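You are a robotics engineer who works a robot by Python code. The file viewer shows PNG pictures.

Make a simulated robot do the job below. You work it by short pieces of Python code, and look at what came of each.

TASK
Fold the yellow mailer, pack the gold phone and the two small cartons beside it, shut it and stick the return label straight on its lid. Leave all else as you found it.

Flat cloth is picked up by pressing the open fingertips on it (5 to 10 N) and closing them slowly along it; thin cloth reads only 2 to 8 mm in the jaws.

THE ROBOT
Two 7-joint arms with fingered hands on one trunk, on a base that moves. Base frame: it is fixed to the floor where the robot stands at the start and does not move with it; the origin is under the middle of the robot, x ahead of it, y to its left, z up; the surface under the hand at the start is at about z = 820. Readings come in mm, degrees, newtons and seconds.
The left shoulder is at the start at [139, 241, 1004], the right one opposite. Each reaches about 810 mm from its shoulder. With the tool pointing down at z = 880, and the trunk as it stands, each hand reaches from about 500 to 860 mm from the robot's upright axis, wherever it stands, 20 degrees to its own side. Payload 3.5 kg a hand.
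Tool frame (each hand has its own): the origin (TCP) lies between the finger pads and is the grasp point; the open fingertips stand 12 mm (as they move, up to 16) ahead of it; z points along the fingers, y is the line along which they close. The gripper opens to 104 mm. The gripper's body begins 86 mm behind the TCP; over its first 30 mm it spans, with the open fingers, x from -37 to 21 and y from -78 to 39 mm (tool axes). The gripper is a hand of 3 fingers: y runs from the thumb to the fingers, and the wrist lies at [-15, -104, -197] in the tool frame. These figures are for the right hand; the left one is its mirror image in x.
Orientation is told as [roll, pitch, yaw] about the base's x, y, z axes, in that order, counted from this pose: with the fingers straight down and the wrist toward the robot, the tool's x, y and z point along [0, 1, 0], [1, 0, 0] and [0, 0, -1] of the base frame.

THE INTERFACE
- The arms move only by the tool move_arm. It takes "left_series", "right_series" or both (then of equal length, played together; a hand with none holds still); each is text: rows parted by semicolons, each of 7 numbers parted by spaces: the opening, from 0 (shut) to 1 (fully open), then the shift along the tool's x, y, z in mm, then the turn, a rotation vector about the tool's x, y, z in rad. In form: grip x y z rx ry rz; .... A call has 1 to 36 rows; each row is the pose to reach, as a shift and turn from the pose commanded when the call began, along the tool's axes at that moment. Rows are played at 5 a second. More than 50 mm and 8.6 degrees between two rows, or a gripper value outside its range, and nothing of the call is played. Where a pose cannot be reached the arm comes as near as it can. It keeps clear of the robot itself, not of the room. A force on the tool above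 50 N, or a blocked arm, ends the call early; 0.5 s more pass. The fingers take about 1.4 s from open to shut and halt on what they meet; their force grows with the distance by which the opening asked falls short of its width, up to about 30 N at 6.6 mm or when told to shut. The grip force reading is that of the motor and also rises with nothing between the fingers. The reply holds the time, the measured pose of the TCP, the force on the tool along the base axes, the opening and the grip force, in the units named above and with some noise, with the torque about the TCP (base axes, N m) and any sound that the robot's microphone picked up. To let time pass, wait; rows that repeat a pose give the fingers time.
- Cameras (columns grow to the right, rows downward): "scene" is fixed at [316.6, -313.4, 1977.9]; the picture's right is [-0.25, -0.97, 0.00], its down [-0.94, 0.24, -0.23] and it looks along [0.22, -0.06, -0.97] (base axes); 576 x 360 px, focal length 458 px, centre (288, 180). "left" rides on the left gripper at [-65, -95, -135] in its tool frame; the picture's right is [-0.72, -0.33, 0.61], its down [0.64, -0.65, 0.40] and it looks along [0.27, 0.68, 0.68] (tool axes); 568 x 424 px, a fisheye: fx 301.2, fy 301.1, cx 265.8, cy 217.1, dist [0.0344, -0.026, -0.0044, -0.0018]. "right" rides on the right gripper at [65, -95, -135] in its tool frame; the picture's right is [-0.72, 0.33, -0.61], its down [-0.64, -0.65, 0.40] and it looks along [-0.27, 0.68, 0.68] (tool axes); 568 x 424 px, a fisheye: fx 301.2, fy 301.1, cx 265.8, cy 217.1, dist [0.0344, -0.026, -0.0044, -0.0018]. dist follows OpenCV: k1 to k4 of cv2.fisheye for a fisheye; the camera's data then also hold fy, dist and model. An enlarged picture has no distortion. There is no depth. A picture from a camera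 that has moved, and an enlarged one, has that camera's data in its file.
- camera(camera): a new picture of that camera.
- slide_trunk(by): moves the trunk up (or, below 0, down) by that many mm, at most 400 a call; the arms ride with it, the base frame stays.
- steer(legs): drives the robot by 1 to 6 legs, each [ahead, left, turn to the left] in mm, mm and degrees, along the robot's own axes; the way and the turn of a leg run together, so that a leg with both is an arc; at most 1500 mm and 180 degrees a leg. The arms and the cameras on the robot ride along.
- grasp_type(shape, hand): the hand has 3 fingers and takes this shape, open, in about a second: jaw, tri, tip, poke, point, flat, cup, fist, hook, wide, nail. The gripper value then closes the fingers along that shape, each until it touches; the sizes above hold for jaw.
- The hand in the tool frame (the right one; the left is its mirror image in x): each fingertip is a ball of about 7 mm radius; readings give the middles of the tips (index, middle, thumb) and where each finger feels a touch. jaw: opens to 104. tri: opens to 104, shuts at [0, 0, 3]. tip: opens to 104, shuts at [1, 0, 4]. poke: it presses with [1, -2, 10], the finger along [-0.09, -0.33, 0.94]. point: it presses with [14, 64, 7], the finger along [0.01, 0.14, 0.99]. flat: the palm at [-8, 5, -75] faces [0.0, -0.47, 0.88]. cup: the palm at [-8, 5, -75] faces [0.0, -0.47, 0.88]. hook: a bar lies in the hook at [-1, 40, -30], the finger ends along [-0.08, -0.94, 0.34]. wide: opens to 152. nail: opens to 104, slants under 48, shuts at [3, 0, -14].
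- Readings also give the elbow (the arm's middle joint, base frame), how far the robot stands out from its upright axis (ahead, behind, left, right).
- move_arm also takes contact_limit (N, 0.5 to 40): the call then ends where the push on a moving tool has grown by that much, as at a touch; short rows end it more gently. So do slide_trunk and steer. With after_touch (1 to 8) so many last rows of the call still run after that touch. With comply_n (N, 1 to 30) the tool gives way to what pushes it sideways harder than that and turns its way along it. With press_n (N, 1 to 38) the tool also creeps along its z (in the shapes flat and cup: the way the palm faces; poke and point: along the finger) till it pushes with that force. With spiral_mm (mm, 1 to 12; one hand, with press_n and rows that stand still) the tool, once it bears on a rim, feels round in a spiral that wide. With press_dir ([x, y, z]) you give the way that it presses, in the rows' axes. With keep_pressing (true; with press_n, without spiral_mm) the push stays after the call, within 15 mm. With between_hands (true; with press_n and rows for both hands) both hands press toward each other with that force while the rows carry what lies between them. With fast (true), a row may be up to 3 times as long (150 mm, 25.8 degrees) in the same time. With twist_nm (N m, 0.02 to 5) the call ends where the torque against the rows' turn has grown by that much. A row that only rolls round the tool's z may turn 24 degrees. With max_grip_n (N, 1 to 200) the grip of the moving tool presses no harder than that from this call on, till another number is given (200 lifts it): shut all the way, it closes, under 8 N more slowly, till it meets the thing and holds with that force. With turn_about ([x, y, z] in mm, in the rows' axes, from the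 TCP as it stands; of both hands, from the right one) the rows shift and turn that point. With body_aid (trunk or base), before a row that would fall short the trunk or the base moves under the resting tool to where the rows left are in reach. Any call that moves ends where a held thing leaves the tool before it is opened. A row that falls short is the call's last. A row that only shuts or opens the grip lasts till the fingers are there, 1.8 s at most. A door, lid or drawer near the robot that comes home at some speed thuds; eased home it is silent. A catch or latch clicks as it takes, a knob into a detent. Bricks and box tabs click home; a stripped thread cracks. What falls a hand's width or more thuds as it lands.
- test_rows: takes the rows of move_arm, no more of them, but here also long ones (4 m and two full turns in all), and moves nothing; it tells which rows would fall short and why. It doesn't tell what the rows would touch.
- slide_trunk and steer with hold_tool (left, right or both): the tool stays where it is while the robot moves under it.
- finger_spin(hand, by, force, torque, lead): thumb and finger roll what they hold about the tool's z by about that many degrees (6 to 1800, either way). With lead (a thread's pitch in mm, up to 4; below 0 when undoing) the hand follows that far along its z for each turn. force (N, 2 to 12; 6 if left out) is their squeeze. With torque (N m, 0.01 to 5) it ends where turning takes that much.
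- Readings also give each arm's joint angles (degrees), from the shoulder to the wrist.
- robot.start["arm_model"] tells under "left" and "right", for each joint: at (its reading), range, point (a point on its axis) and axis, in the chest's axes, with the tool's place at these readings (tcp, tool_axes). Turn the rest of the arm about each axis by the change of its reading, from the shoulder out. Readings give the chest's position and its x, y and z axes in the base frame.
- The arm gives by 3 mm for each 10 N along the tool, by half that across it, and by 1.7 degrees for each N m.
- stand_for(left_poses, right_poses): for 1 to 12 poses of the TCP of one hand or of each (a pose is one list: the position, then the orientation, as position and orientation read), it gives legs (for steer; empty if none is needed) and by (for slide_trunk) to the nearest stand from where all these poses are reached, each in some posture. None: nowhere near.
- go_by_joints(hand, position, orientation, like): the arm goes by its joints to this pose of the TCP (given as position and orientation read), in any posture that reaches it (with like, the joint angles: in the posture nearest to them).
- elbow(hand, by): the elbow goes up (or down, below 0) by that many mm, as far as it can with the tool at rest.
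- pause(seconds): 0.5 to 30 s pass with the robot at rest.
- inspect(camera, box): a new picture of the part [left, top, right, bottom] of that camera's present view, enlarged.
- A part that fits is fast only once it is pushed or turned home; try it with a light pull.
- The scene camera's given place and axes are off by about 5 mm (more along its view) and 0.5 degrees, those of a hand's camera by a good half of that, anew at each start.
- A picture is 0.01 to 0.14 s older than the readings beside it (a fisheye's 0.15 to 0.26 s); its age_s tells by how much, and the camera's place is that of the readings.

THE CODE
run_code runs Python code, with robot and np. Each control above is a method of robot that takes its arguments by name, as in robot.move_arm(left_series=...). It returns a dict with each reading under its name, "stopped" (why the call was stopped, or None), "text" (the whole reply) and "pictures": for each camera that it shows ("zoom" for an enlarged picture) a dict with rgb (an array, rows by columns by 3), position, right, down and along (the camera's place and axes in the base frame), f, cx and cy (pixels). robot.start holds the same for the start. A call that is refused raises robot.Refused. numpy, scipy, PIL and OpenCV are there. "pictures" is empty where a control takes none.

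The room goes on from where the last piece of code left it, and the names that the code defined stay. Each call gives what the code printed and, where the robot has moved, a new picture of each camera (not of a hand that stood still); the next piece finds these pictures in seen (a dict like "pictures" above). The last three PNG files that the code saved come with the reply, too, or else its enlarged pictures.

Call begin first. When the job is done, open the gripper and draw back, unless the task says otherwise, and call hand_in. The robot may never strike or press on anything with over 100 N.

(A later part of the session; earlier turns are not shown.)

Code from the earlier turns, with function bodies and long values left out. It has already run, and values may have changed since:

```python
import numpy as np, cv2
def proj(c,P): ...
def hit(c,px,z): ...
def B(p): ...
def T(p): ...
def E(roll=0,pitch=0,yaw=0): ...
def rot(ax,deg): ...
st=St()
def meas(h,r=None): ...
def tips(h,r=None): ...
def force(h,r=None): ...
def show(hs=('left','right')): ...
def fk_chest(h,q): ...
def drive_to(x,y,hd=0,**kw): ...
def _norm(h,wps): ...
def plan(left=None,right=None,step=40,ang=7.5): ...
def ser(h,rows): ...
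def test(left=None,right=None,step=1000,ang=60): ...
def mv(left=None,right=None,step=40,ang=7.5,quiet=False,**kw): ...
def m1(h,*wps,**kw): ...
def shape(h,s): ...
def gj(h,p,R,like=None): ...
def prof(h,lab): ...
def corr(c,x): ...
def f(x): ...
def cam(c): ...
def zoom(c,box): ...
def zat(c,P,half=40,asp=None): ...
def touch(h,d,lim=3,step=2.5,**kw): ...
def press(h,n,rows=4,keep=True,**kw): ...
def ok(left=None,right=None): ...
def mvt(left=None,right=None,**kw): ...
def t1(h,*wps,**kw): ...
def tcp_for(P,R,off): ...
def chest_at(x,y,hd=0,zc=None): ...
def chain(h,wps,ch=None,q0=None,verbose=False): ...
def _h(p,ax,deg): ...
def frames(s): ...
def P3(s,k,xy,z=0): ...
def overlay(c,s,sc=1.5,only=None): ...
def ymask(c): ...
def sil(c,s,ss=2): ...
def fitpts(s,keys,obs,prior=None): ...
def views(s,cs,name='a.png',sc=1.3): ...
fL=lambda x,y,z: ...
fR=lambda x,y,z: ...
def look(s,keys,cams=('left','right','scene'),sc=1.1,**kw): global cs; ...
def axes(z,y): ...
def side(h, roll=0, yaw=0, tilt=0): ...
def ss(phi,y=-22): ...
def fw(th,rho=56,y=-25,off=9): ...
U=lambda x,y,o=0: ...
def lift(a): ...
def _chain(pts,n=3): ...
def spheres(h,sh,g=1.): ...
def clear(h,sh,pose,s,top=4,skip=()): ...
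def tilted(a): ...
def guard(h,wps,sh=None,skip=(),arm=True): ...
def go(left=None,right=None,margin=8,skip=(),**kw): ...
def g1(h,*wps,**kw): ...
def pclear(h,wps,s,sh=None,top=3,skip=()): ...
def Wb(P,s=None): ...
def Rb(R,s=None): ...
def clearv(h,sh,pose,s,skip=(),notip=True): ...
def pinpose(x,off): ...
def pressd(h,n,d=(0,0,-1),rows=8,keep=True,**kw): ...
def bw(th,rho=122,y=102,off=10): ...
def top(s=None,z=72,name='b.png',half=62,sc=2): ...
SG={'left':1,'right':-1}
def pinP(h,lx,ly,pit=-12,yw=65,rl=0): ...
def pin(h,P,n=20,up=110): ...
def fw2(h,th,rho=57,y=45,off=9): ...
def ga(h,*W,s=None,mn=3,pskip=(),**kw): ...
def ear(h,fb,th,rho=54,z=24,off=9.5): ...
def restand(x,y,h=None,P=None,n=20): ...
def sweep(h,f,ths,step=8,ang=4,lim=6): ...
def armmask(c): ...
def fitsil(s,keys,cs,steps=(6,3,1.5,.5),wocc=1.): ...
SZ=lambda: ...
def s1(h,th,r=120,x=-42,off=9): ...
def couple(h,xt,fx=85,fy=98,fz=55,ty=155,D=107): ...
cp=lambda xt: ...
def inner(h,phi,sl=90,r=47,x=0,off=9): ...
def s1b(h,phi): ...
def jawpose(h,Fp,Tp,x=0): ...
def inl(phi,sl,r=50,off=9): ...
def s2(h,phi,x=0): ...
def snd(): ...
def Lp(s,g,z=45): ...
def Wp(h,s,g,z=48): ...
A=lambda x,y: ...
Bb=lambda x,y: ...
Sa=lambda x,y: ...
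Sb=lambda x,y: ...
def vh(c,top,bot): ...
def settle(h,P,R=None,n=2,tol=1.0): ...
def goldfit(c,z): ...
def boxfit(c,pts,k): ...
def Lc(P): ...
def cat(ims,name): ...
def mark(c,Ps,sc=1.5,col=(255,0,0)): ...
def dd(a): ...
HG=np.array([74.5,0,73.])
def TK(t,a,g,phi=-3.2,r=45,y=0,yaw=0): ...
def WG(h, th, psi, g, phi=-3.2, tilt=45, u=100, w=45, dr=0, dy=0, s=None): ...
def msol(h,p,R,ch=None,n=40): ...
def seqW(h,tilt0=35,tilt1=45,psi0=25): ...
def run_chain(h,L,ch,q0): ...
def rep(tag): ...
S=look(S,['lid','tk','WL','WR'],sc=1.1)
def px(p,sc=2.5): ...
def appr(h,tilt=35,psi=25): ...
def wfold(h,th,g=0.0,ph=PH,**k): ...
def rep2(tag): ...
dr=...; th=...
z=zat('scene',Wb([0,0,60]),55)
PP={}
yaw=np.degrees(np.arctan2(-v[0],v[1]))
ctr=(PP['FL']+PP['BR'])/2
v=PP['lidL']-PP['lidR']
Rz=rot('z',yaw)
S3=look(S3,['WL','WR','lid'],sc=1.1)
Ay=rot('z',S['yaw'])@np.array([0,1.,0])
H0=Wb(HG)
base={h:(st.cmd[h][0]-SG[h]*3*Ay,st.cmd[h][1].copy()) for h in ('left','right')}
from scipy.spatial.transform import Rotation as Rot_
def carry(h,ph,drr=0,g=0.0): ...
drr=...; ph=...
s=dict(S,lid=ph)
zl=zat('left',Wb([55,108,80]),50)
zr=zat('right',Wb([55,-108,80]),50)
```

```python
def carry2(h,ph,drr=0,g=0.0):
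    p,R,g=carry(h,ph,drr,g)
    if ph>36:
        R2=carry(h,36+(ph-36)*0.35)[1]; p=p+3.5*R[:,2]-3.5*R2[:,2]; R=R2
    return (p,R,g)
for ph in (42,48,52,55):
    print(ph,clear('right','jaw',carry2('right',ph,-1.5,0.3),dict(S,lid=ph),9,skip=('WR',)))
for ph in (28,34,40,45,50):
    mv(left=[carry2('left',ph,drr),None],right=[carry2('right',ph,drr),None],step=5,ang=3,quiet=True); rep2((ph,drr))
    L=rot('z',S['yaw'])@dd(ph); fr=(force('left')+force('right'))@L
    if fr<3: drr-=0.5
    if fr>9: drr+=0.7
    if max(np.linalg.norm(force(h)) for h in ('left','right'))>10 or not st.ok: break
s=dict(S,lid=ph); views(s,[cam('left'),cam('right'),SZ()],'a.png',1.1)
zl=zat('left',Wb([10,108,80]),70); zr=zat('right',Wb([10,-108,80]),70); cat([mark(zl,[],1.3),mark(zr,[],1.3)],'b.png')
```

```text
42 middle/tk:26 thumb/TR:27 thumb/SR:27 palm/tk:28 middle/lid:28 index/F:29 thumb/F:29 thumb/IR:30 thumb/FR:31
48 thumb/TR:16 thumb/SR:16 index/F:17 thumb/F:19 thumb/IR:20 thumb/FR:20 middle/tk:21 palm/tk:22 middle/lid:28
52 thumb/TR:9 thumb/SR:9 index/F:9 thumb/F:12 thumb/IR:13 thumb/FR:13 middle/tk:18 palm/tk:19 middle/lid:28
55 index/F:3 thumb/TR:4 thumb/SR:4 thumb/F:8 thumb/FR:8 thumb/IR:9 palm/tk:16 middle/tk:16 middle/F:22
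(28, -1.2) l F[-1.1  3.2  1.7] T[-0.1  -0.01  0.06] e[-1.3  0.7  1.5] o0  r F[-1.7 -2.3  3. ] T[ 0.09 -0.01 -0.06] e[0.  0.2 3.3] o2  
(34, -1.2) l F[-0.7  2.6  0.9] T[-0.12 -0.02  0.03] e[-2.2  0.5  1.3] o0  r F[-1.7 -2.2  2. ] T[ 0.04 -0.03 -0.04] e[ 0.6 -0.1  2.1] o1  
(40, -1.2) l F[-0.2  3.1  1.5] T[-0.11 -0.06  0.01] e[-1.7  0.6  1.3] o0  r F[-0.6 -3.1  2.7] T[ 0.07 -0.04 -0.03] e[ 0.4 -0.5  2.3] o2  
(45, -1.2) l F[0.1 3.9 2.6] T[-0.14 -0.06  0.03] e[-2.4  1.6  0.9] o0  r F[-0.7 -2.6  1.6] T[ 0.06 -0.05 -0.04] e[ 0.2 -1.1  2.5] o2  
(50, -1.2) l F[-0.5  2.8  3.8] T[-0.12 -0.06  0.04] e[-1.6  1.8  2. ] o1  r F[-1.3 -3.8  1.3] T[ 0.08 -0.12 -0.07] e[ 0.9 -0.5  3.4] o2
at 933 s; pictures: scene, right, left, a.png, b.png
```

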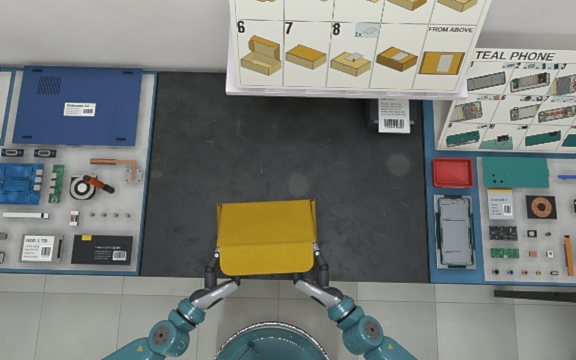

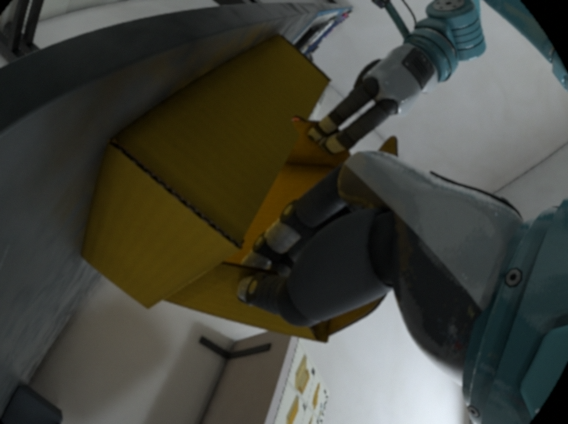

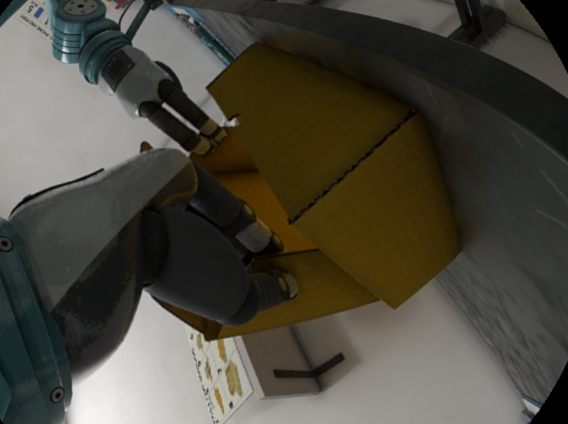

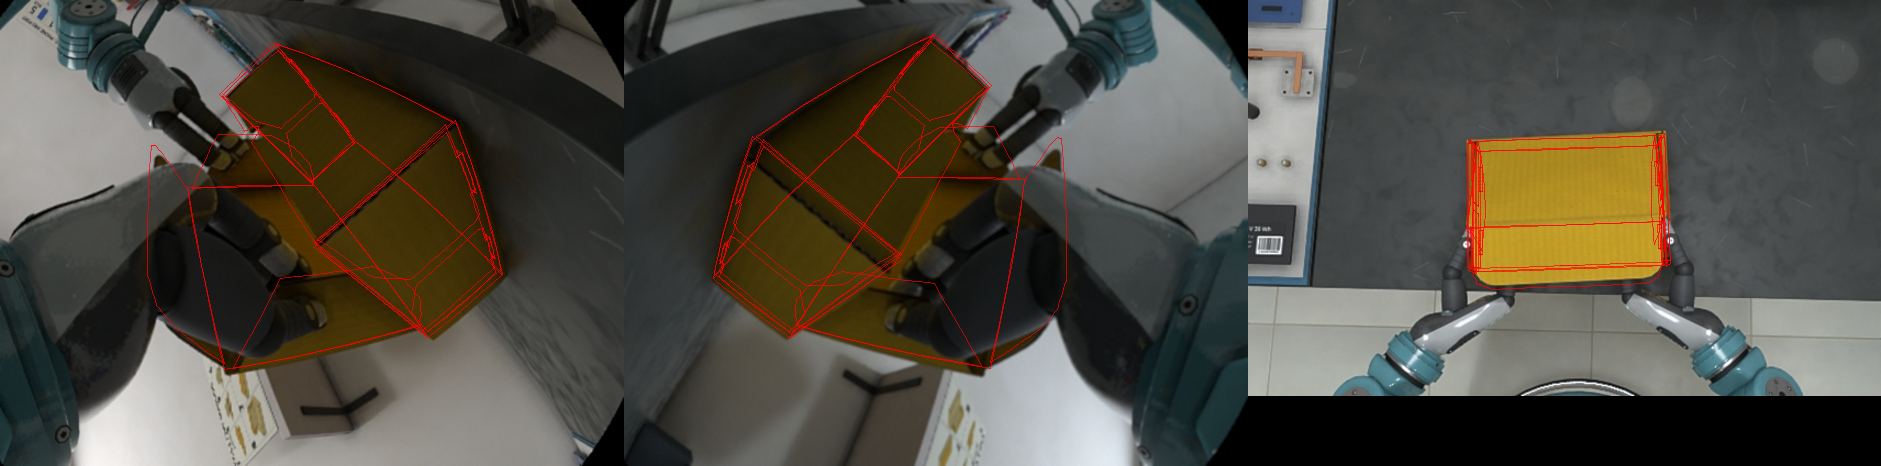

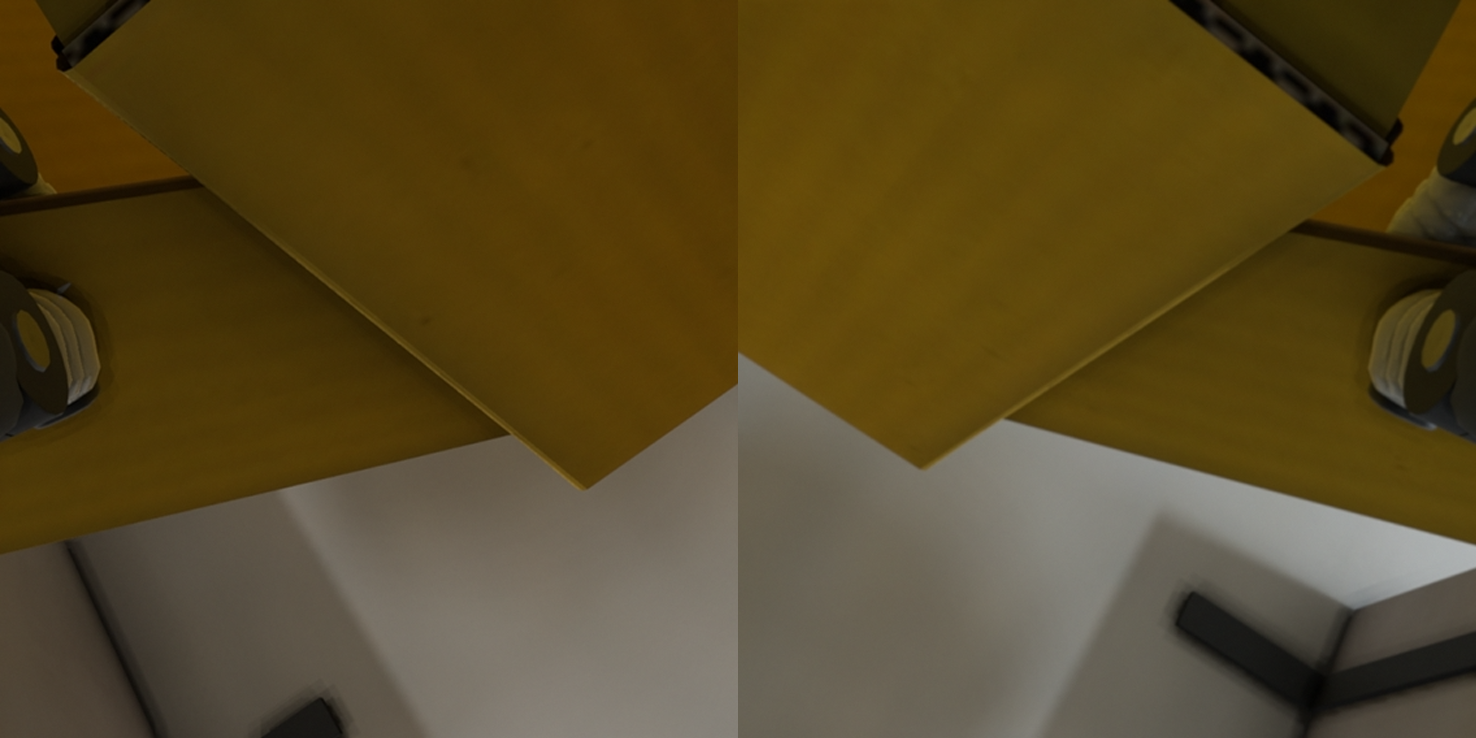

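```python
for ph in (52,54):
    mv(left=[carry2('left',ph,drr),None],right=[carry2('right',ph,drr),None],step=5,ang=3,quiet=True); rep2((ph,drr))
    if max(np.linalg.norm(force(h)) for h in ('left','right'))>8 or not st.ok: break
show()
S.update(lid=51.,WL=93.,WR=93.)
S4=look(S,['x','y','yaw','lid','tk'],sc=1.1)
for h in ('left','right'): print(h,np.array([Lc(t) for t in tips(h)]).round(1))
z=zat('scene',Wb([-20,0,60]),55); cat([mark(z,[],2.5)],'b.png')
```

```text
(52, -1.2) l F[-2.1  3.3  1.7] T[-0.13 -0.1   0.02] e[-1.3  1.2  1.6] o1  r F[-1.1 -2.9  2.2] T[ 0.1  -0.12 -0.02] e[ 0.2 -1.   2.7] o2  
(54, -1.2) l F[-0.1  4.   1.6] T[-0.1  -0.07  0.  ] e[-0.9  0.8  2.5] o1  r F[-0.1 -2.5  1.5] T[ 0.1  -0.15 -0.03] e[-0.4 -1.2  3.6] o2  
left p [-107.    97.2   99.9] ori [ 89.1   2.4 -89.7] F [-0.1  4.   1.6] open 1.1 gf 22.4 jaw q [  7  42 -44 130 -39 -21 -25] elb [-472.  426.  117.]
right p [-99.3 -97.8  96.4] ori [-88.9   0.3  93.2] F [-0.1 -2.5  1.5] open 1.9 gf 22.5 jaw q [  6  38 -38 126 -24 -12 -39] elb [-481. -416.  108.]
  >> None ['left_touch: [[-5.4, 1.0, 2.8], [9.7, -0.6, 1.4], [0.5, -2.5, 3.1]]', 'right_touch: [[5.4, -0.3, 3.3], [-10.5, -1.8, 2.8], [-0.8, -3.7, 2.5]]']
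{'x': -62.8, 'y': 1.7, 'yaw': 4.0, 'F': 90.0, 'Bk': 90.0, 'FL': 90.0, 'FR': 90.0, 'BL': 90.0, 'BR': 90.0, 'SL': 90.0, 'SR': 90.0, 'IL': 180.0, 'IR': 180.0, 'lid': 54.0, 'WL': 93.0, 'WR': 93.0, 'tk': 48.2}
left [[-27.8  92.3  94.8]
 [-29.   91.6 109.6]
 [-29.4 104.4 101.5]]
right [[ -31.4  -93.2   91.2]
 [ -30.9  -93.2  107.7]
 [ -32.4 -106.7   98.1]]
at 934 s; pictures: scene, right, left, a.png, b.png
```

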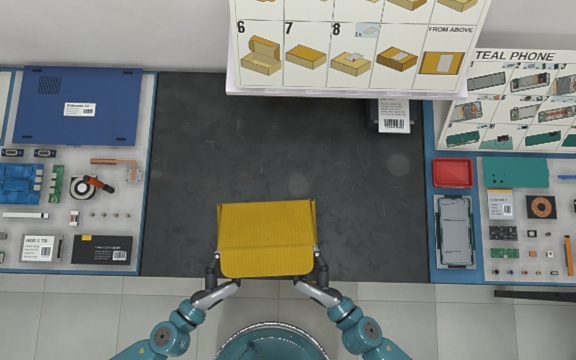

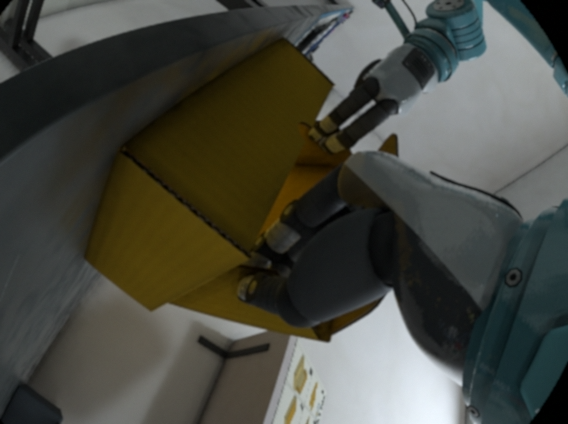

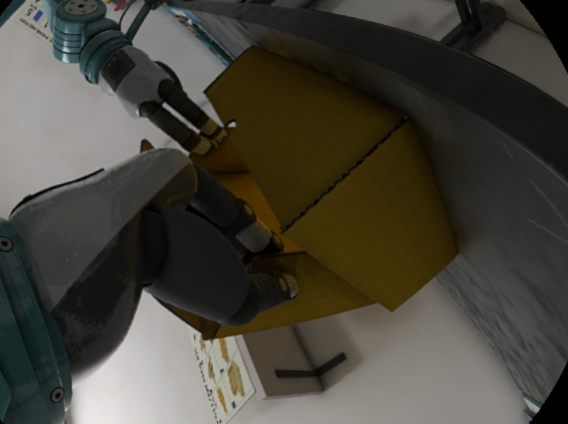

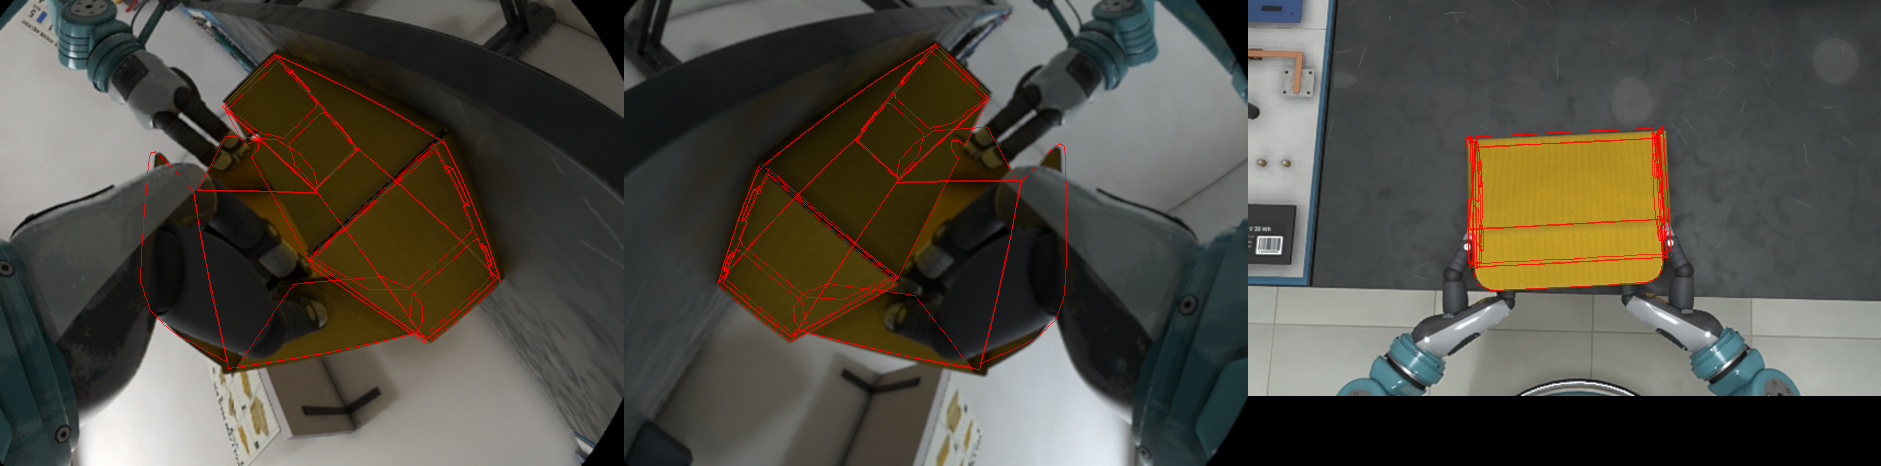

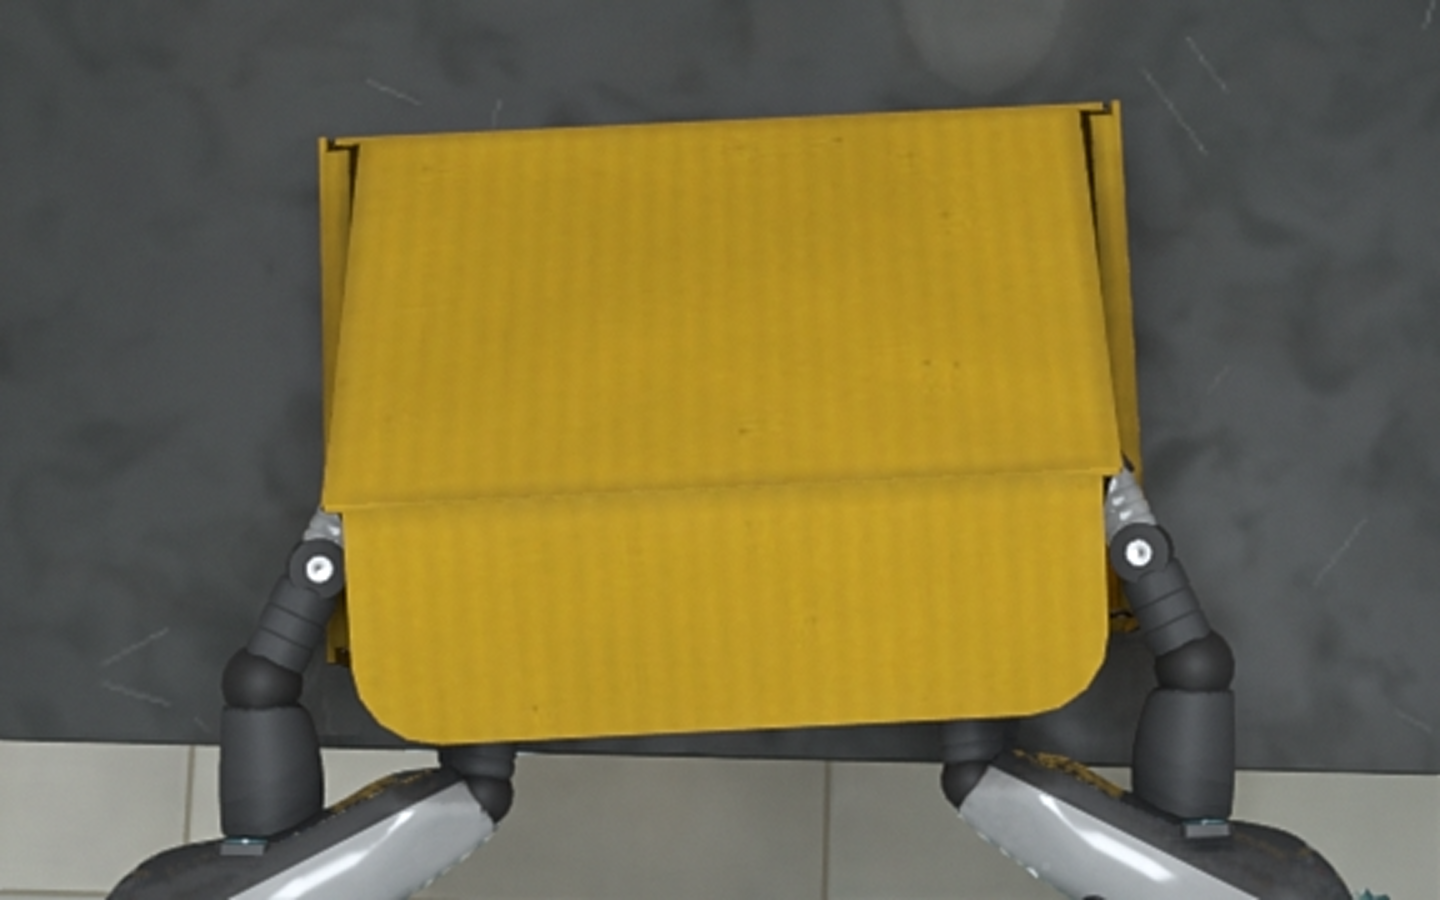

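```python
from scipy.optimize import least_squares
def fit_now(z,obs,s0,keys):
    def f(v):
        s=dict(s0); s.update(dict(zip(keys,v))); r=[]
        for (k,xy,zz),p in obs:
            P=Wb([xy[0],xy[1],zz],s) if k=='box' else P3(s,k,xy,zz)
            r+=list(np.array(proj(z,B(P)))-np.array(px(p)))
        return np.array(r)
    o=least_squares(f,[s0[k] for k in keys]); s=dict(s0); s.update({k:round(float(v),1) for k,v in zip(keys,o.x)}); print(o.fun.round(1)); return s
obs=[(('box',(75.3,117.5),76),(319,138)),(('box',(75.3,-117.5),76),(1120,101)),(('box',(-75.3,117.5),76),(328,662)),
     (('lid',(290,105),0),(323,510)),(('lid',(290,-105),0),(1122,472)),(('tk',(357,82),0),(420,743)),(('tk',(357,-82),0),(1040,712))]
S=fit_now(z,obs,dict(S,tk=55.),['x','y','yaw','lid','tk']); print(S)
pR,RR=st.cmd['right']
Rz=rot('z',S['yaw'])
W=[(pR,RR,0.25),pR+Rz@[-36,0,4],pR+Rz@[-50,-30,12],pR+Rz@[-50,-110,14]]
print(ok(right=W),pclear('right',W,S,top=8,skip=()))
print(pclear('right',W[1:],S,top=8,skip=('WR',)))
```

```text
[-0.6  0.1 -0.7  1.  -2.  -0.4  0.8 -1.  -1.  -0.3  3.1 -0.1  0.2  0.8]
{'x': -68.4, 'y': 0.4, 'yaw': 3.7, 'F': 90.0, 'Bk': 90.0, 'FL': 90.0, 'FR': 90.0, 'BL': 90.0, 'BR': 90.0, 'SL': 90.0, 'SR': 90.0, 'IL': 180.0, 'IR': 180.0, 'lid': 52.4, 'WL': 93.0, 'WR': 93.0, 'tk': 61.5}
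True [('thumb/WR', (4.0, '1/13')), ('thumb/TR', (4.0, '1/13')), ('index/F', (5.0, '1/13')), ('thumb/SR', (5.0, '1/13')), ('thumb/F', (7.0, '1/13')), ('thumb/IR', (8.0, '1/13')), ('middle/tk', (9.0, '7/13')), ('index/WR', (15.0, '6/13'))]
[('thumb/TR', (6.0, '1/12')), ('index/F', (6.0, '1/12')), ('thumb/SR', (7.0, '1/12')), ('thumb/F', (7.0, '1/12')), ('thumb/IR', (8.0, '1/12')), ('thumb/FR', (9.0, '1/12')), ('middle/tk', (10.0, '5/12')), ('index/TR', (14.0, '5/12'))]
at 934 s; pictures: scene
```

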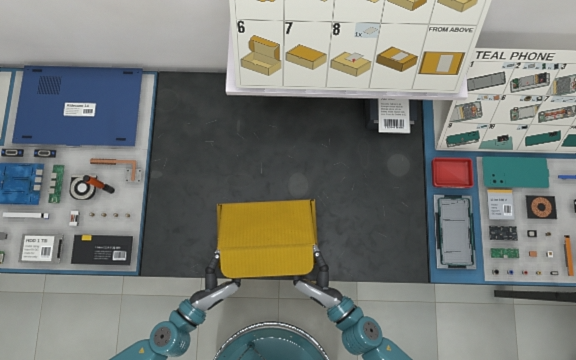

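```python
def SQ(ph,t,a=42,r=38,gf=0,gt=0,y=0,up=0):
    C=HG+144*dd(ph)
    Tp=C+r*dd(ph+t)+(9+gt)*dd(ph+t-90); Fp=HG+(144-a)*dd(ph)+(9+gf)*dd(ph-90)
    v=Fp-Tp; D=np.linalg.norm(v); yv=v/D; zv=np.array([yv[2],0,-yv[0]])
    R=Rb(axes(zv,yv)); o=D-14.5
    return (Wb((Fp+Tp)/2+[0,y,0]-(3.5+up)*zv),R,float(np.clip(o/104,0,1)))
for ph,t in ((52.4,60),(55,85),(58,108),(64,108),(69,108)):
    w=SQ(ph,t); print(ph,t,w[0].round(0),round(np.degrees(np.arcsin(w[1][0,2])),1),round(w[2],2),clear('right','jaw',w,dict(S,lid=ph,tk=t),8))
W2=[([-120,-230,150],E(0,-20,85),0.6),([-100,-140,230],E(0,0,50),0.6),SQ(52.4,60,up=50,gt=8)]
print(ok(right=W+W2+[SQ(52.4,60),SQ(58,108),SQ(69,108)]))
print(pclear('right',W+W2,S,top=8,skip=('WR',)))
```

```text
52.4 60 [-107.   -2.  152.] -9.0 0.61 middle/lid:-1 index/lid:-0 thumb/tk:1 thumb/lid:28 index/tk:32 middle/tk:34 thumb/F:76 middle/table:134
55 85 [-108.   -2.  139.] 5.3 0.55 middle/lid:-1 index/lid:-0 thumb/tk:1 thumb/lid:24 index/tk:29 middle/tk:34 thumb/F:53 palm/tk:62
58 108 [-106.   -2.  128.] 19.0 0.45 index/lid:-1 middle/lid:-1 thumb/tk:1 thumb/lid:20 index/tk:25 middle/tk:34 thumb/F:36 palm/tk:56
64 108 [-111.   -2.  116.] 24.9 0.45 index/lid:-1 middle/lid:-1 thumb/tk:1 thumb/lid:20 thumb/F:22 index/tk:25 middle/tk:34 palm/tk:56
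69 108 [-114.   -3.  106.] 29.9 0.45 index/lid:-1 middle/lid:-1 thumb/tk:1 thumb/F:10 thumb/lid:20 index/tk:25 middle/tk:34 palm/tk:56
True
[('thumb/TR', (4.0, '1/44')), ('index/F', (5.0, '1/44')), ('thumb/SR', (5.0, '1/44')), ('thumb/F', (7.0, '1/44')), ('thumb/IR', (8.0, '1/44')), ('thumb/FR', (8.0, '1/44')), ('middle/tk', (9.0, '7/44')), ('index/TR', (19.0, '6/44'))]
at 934 s; pictures: scene
```

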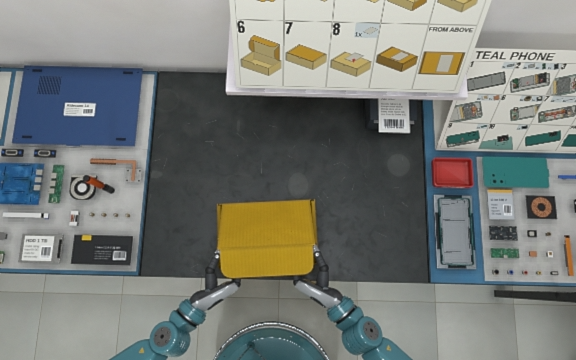

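```python
m1('right',(pR+[0,0,2.5],RR,0.25),None,None,quiet=True); rep2('open')
m1('right',W[1],step=6,contact_limit=3,quiet=True); rep2('back')
if st.ok:
    m1('right',W[2],W[3],step=8,contact_limit=3,quiet=True); rep2('out')
views(S,[cam('left'),cam('right'),SZ()],'a.png',1.1)
```

```text
open l F[-0.  2.  3.] T[-0.07 -0.06  0.04] e[-0.6  0.7  2.5] o1  r F[ 0.  -0.4 -0.3] T[0.02 0.   0.  ] e[ 1.3 -0.3  1.4] o24  
back l F[-1.7  2.3  2. ] T[-0.07 -0.08 -0.02] e[-1.3  1.1  0.4] o1  r F[-0.8  0.2 -0.5] T[ 0.    0.01 -0.02] e[1.9 0.6 1.5] o26  
out l F[-1.   1.8  2.1] T[-0.1  -0.04 -0.04] e[-1.2  1.2  0. ] o1  r F[-0.9 -0.2  0. ] T[ 0.01  0.   -0.02] e[ 0.9 -2.   1.2] o26
at 942 s; pictures: scene, right, a.png
```

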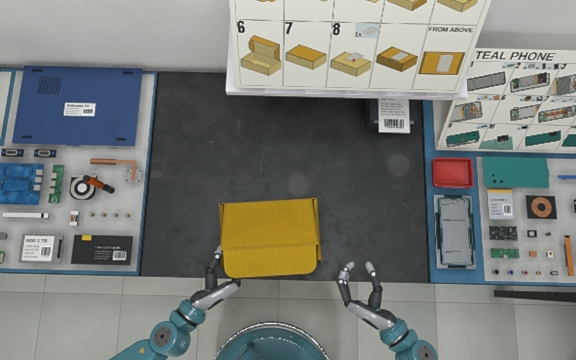

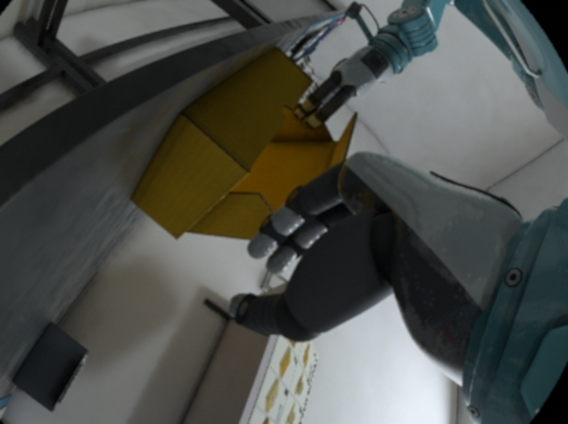

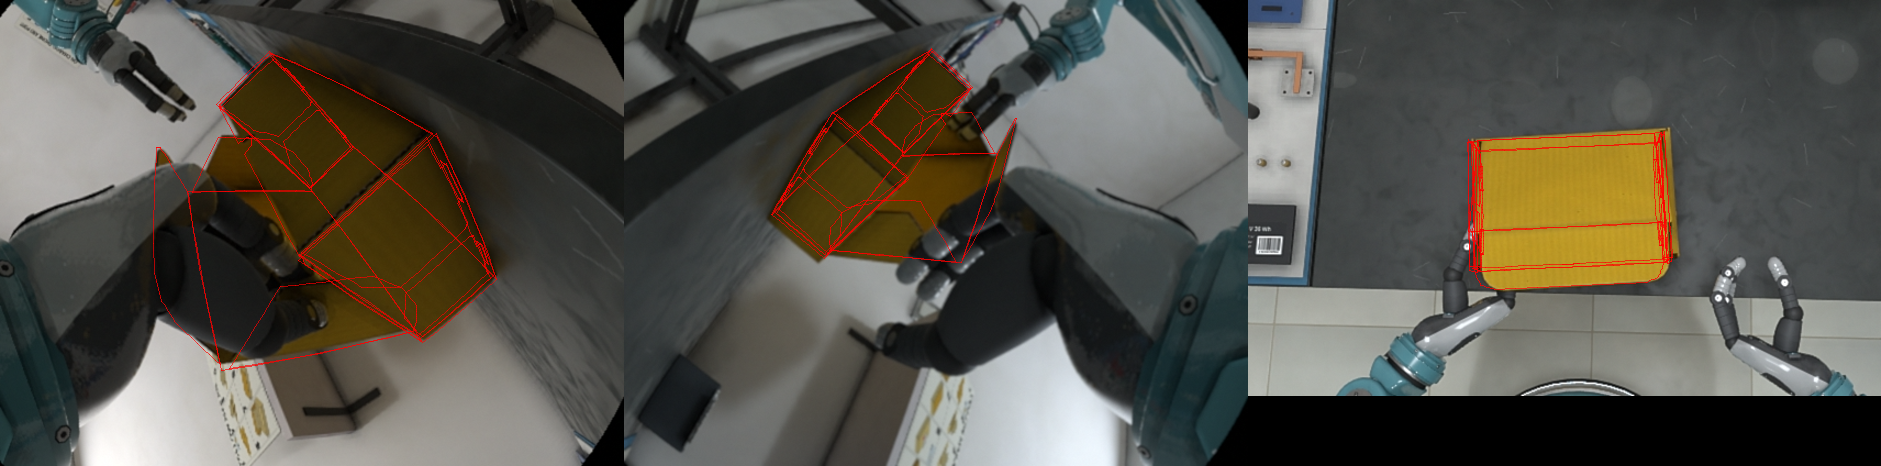

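```python
g1('right',W2[0],quiet=True)
z=zat('scene',Wb([-20,0,60]),55); cat([mark(z,[],2.5)],'b.png'); show()
```

```text
left p [-107.1   97.9   96.3] ori [ 88.9   2.8 -89.6] F [-0.8  0.6  2.6] open 1.3 gf 22.1 jaw q [  7  42 -44 129 -39 -21 -25] elb [-471.  425.  119.]
right p [-118.7 -230.2  152.9] ori [  0.2 -19.9  84.8] F [-0.   0.1 -0.1] open 63.1 gf 0.1 jaw q [ 73  70 -68 103 132 -60 -68] elb [-373. -517.  308.]
  >> None ['left_touch: [[-6.0, -0.4, 2.9], [11.0, 0.0, 1.7], [0.3, -2.3, 2.0]]']
at 945 s; pictures: scene, right, b.png
```

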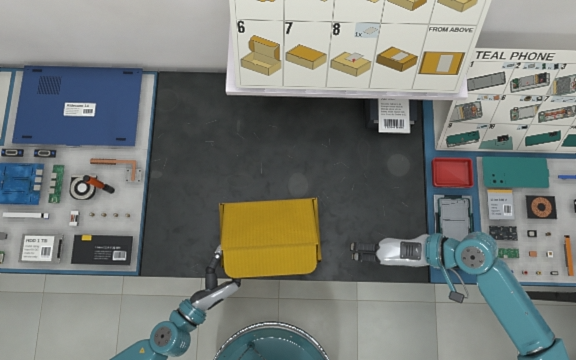

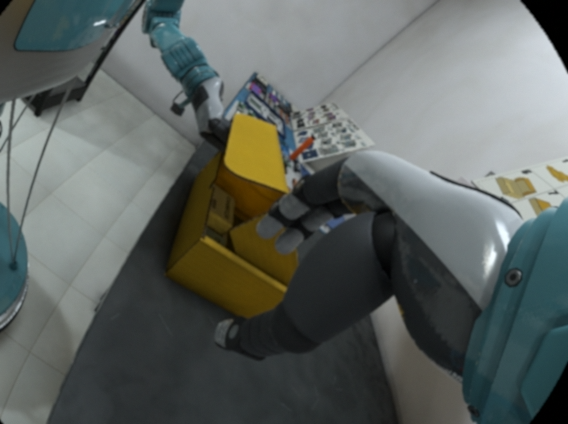

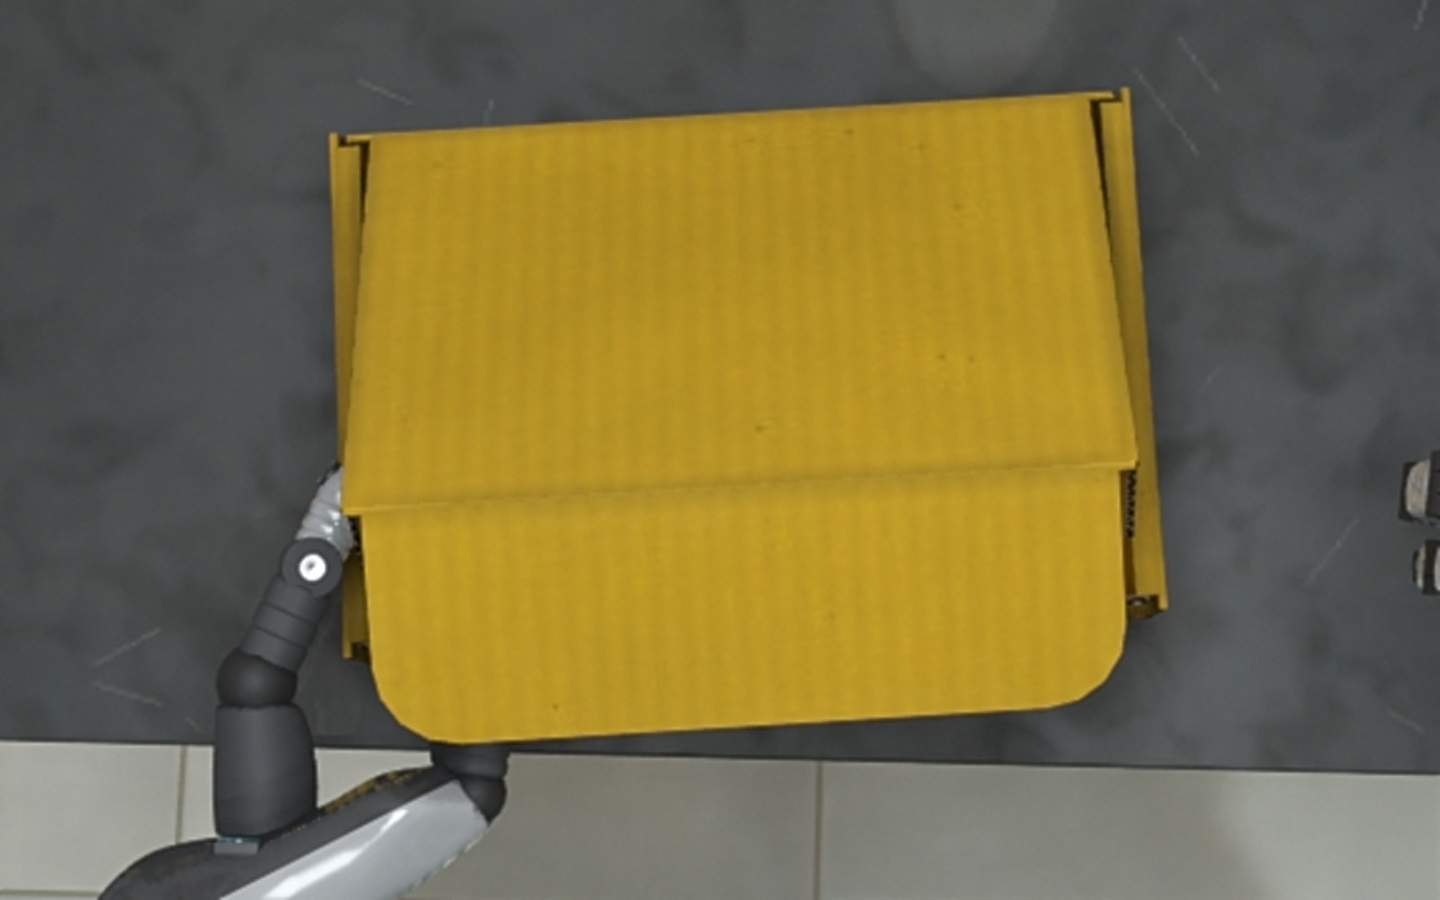

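```python
obs=[(('box',(75.3,117.5),76),(330,134)),(('box',(75.3,-117.5),76),(1129,88)),(('box',(-75.3,117.5),76),(343,657)),(('box',(-75.3,-117.5),76),(1167,607)),
     (('lid',(290,105),0),(342,515)),(('lid',(290,-105),0),(1139,466)),(('tk',(357,82),0),(440,742)),(('tk',(357,-82),0),(1062,705))]
S=fit_now(z,obs,S,['x','y','yaw','lid','tk']); print(S)
from scipy.optimize import brentq
G0=0.46
def SQc(ph,t,r,gf=0,gt=0,up=0,y=0):
    a=brentq(lambda a:SQ(ph,t,a,r,gf,gt)[2]-G0,5,70); w=SQ(ph,t,a,r,gf,gt,y,up); return (w[0],w[1],G0)
ph=S['lid']
W2=[([-100,-140,230],E(0,0,50),G0),SQc(ph,S['tk'],27,gt=4,up=50),SQc(ph,S['tk'],27,gt=4,up=8)]
print(pclear('right',W2,S,top=6))
g1('right',*W2[:2],quiet=True)
m1('right',W2[2],step=8,contact_limit=2,quiet=True); rep2('near')
print(settle('right',W2[2][0]))
r=touch('right',W2[2][1][:,2]*14,lim=1.2,step=1.5); rep2('touch'); print(st.last.get('right_touch')); show(('right',))
print(np.array([Lc(t) for t in tips('right')]).round(1))
views(S,[cam('left'),cam('right'),SZ()],'a.png',1.1)
```

```text
[-0.9  0.1 -0.5  0.8 -1.  -0.2 -0.3  0.3  1.  -1.5 -1.3 -0.2  3.9  0.3
 -1.1  0.6]
{'x': -65.6, 'y': -5.8, 'yaw': 4.4, 'F': 90.0, 'Bk': 90.0, 'FL': 90.0, 'FR': 90.0, 'BL': 90.0, 'BR': 90.0, 'SL': 90.0, 'SR': 90.0, 'IL': 180.0, 'IR': 180.0, 'lid': 53.9, 'WL': 93.0, 'WR': 93.0, 'tk': 61.1}
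[('middle/lid', (7.0, '21/21')), ('index/lid', (7.0, '21/21')), ('thumb/tk', (11.0, '21/21')), ('thumb/lid', (22.0, '21/21')), ('index/tk', (24.0, '21/21')), ('middle/tk', (24.0, '21/21'))]
near l F[0.2 1.  2.6] T[-0.1  -0.06 -0.01] e[-0.5  1.5 -1. ] o1  r F[-0.3 -0.6  0.7] T[-0.01  0.02 -0.01] e[ 0.2 -0.3  0.9] o48  
[ 0.2 -0.4  0.4]
right p [-103.2   -9.2  157.6] ori [-0.  11.   4.3] F [0.7 0.1 1.5] open 47.3 gf 0.0 jaw q [103  17 -91 108  68 -87  87] elb [-195. -308.  375.]
  >> stopped in row 7 (right hand): the force on the tool changed by as much as was asked; the commanded pose now lies on the row's line, as far along as the tool got ['left_touch: [[-7.2, 0.7, 2.4], [11.7, -0.2, 1.3], [0.3, -3.2, 2.0]]', 'right_touch: [-, [-12.6, 29.8, 11.8], -]', "stopped in row 7 (right hand): the force on the tool changed by as much as was asked; the commanded pose now lies on the row's line, as far along as the tool got"]
touch l F[-1.2  0.3  0. ] T[-0.13 -0.05  0.  ] e[-0.7  1.5 -1.4] o1  r F[0.7 0.1 1.5] T[-0.03 -0.05  0.  ] e[0. 0. 0.] o47  stopped in row 7 (right hand): the force on the tool changed by as much as was asked; the commanded pose now lies on the row's line, as far along as the tool got
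[None, [-12.6, 29.8, 11.8], None]
right p [-103.2   -9.2  157.6] ori [-0.  11.   4.3] F [0.7 0.1 1.5] open 47.3 gf 0.0 jaw q [103  17 -91 108  68 -87  87] elb [-195. -308.  375.]
  >> stopped in row 7 (right hand): the force on the tool changed by as much as was asked; the commanded pose now lies on the row's line, as far along as the tool got ['left_touch: [[-7.2, 0.7, 2.4], [11.7, -0.2, 1.3], [0.3, -3.2, 2.0]]', 'right_touch: [-, [-12.6, 29.8, 11.8], -]', "stopped in row 7 (right hand): the force on the tool changed by as much as was asked; the commanded pose now lies on the row's line, as far along as the tool got"]
[[ -8.6   5.4 148.4]
 [ -8.1 -11.8 147.5]
 [-69.4  -1.  161.2]]
at 954 s; pictures: scene, right, a.png
```

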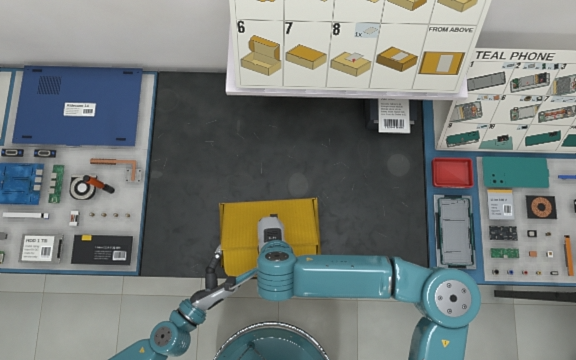

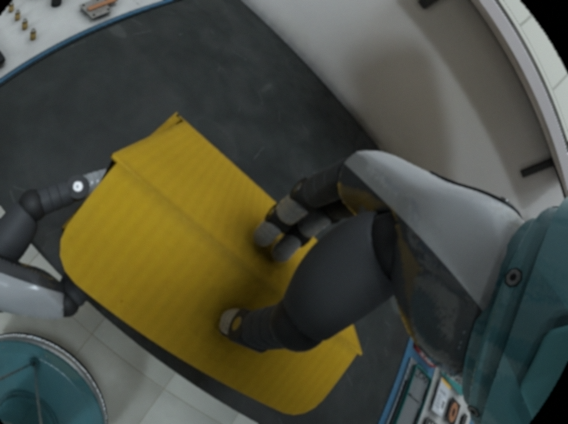

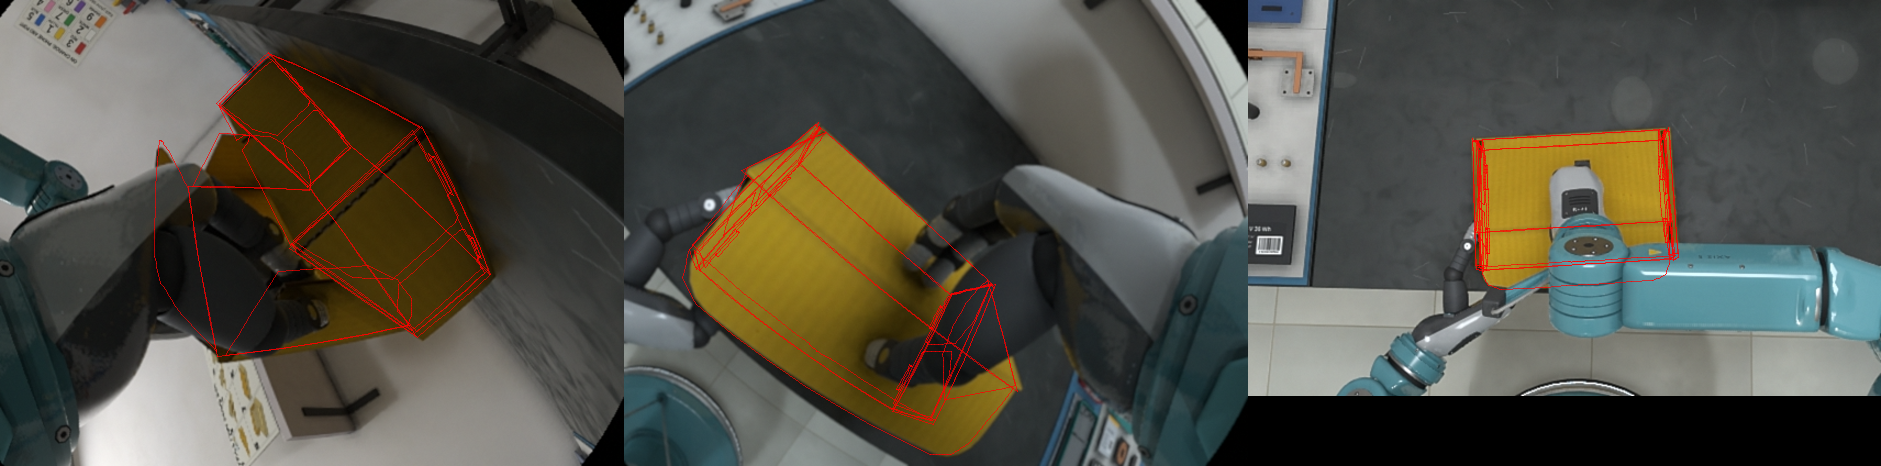

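```python
Rz=rot('z',S['yaw'])
pL,RL=meas('left')[0],st.cmd['left'][1]
print(np.array([Lc(t) for t in tips('left')]).round(1))
W=[(pL+Rz@[0,-2,3],RL,0.25),pL+Rz@[-36,-2,5],pL+Rz@[-52,28,11],pL+Rz@[-52,108,13]]
print(ok(left=W),pclear('left',W,S,top=8))
m1('left',W[0],None,None,quiet=True); rep2('open')
m1('left',W[1],step=6,contact_limit=3,quiet=True); rep2('back')
if st.ok:
    m1('left',W[2],W[3],step=8,contact_limit=3,quiet=True); rep2('out')
views(S,[cam('left'),cam('right'),SZ()],'a.png',1.1)
```

```text
[[-29.4 102.2  88.7]
 [-30.5  99.3 106.4]
 [-31.1 115.2  95.9]]
True [('middle/tk', (6.0, '5/13')), ('index/WL', (8.0, '2/13')), ('index/F', (10.0, '1/13')), ('middle/WL', (10.0, '1/13')), ('palm/tk', (13.0, '1/13')), ('thumb/WL', (13.0, '1/13')), ('index/TL', (17.0, '6/13')), ('thumb/TL', (18.0, '2/13'))]
open l F[-0.4  0.4 -0.3] T[-0.06 -0.01  0.  ] e[-0.9  1.8 -0.9] o21  r F[-0.3 -0.8  0.6] T[-0.02 -0.07  0.01] e[-0.   0.1  0. ] o48  
back l F[-0.8  0.2 -0.1] T[0.01 0.01 0.  ] e[-0.4  2.   0.6] o27  r F[2.  0.1 1.1] T[ 0.   -0.06  0.04] e[ 0.2  0.1 -0.1] o48  
out l F[ 0.1  0.  -0.5] T[ 0.01 -0.01  0.03] e[-1.7  0.5 -0.5] o27  r F[ 0.2 -0.8  1. ] T[-0.01 -0.02  0.02] e[-0.2  0.1 -0.4] o48
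at 962 s; pictures: scene, left, a.png
```

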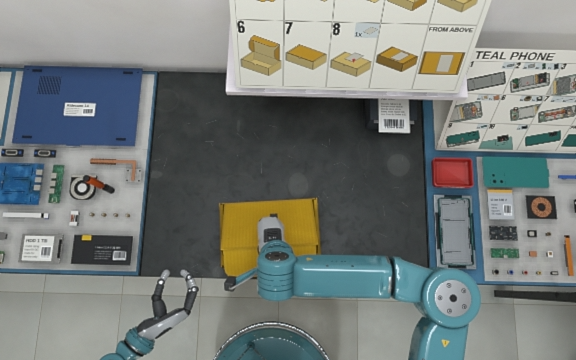

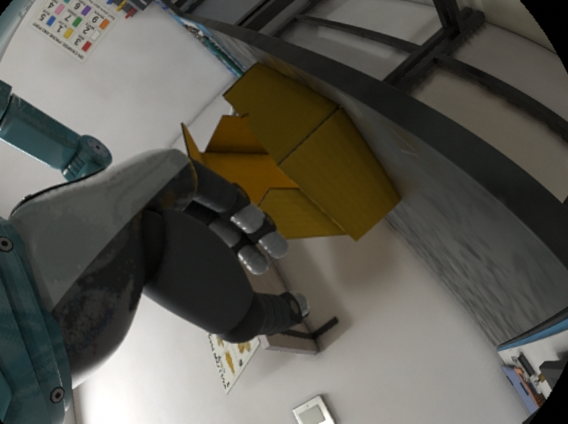

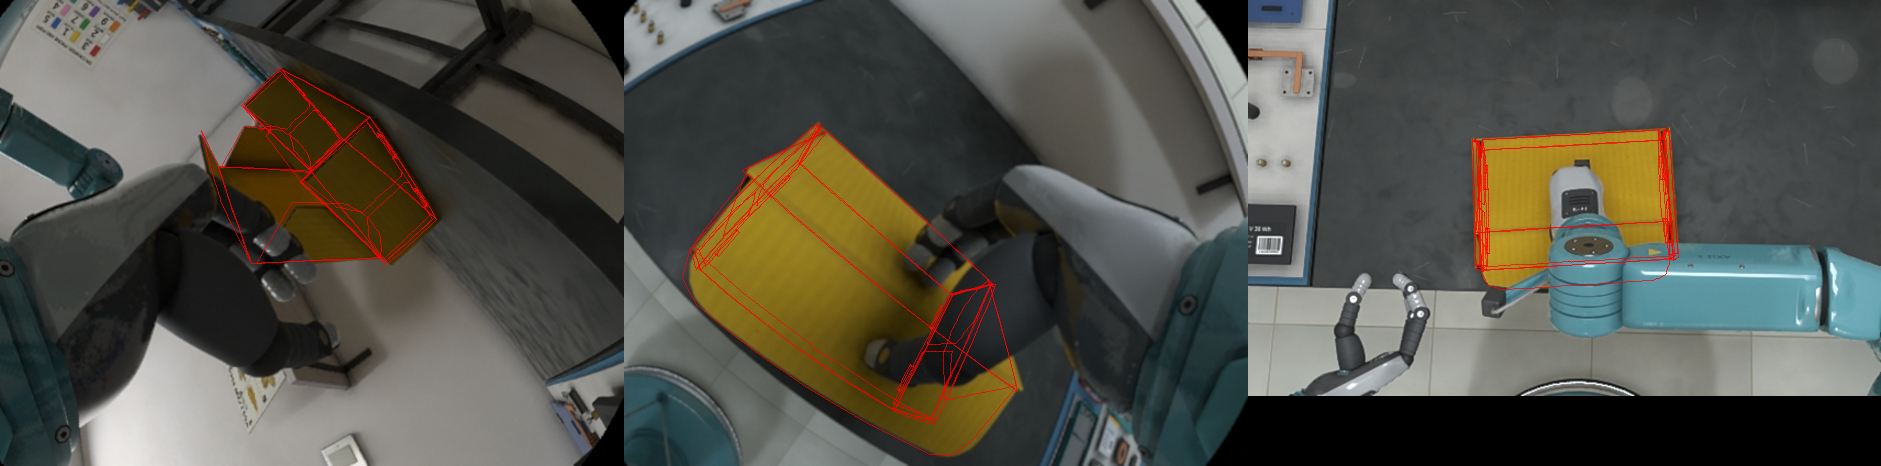

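```python
Rbr=Rb(E(0,5,0)@E(0,0,0).T@E(0,0,-92))
def BRp(x,z=38,y=5): return (Wb([x,y,z]),Rbr,0.9)
print(Rbr.round(2))
for x in (86,88,90): print(x,clear('left','jaw',BRp(x),S,6))
W=[([-120,230,150],E(0,-20,-85),0.9),([10,200,170],Rbr,0.9),BRp(105,130,60),BRp(105,38)]
print(ok(left=W),pclear('left',W,S,top=6),guard('left',W))
```

```text
[[ 1.    0.04 -0.09]
 [ 0.04 -1.   -0.01]
 [-0.09  0.   -1.  ]]
86 index/Bk:-6 index/lid:-4 thumb/Bk:-1 thumb/lid:-1 middle/Bk:11 middle/lid:15
88 index/Bk:-4 index/lid:-2 thumb/Bk:1 thumb/lid:1 middle/Bk:13 middle/lid:17
90 index/Bk:-2 index/lid:0 thumb/Bk:3 thumb/lid:3 middle/Bk:15 middle/lid:19
left hand would fall short: row 4, 5 (row 4: joint 1, 2 at its end (1 is at the shoulder); short by 135.0 mm and 0.0 degrees; another posture of the arm reaches the last pose; with body_aid the robot looks for a place from which the rows are in reach)
False [('index/Bk', (13.0, '36/39')), ('index/lid', (14.0, '36/39')), ('thumb/Bk', (18.0, '39/39')), ('thumb/lid', (18.0, '39/39')), ('middle/table', (26.0, '39/39')), ('thumb/table', (28.0, '39/39'))] [((49, 'wrist', 19), 'shelf'), ((95, 'thumb', 6), 'ltray')]
at 962 s; pictures: scene
```

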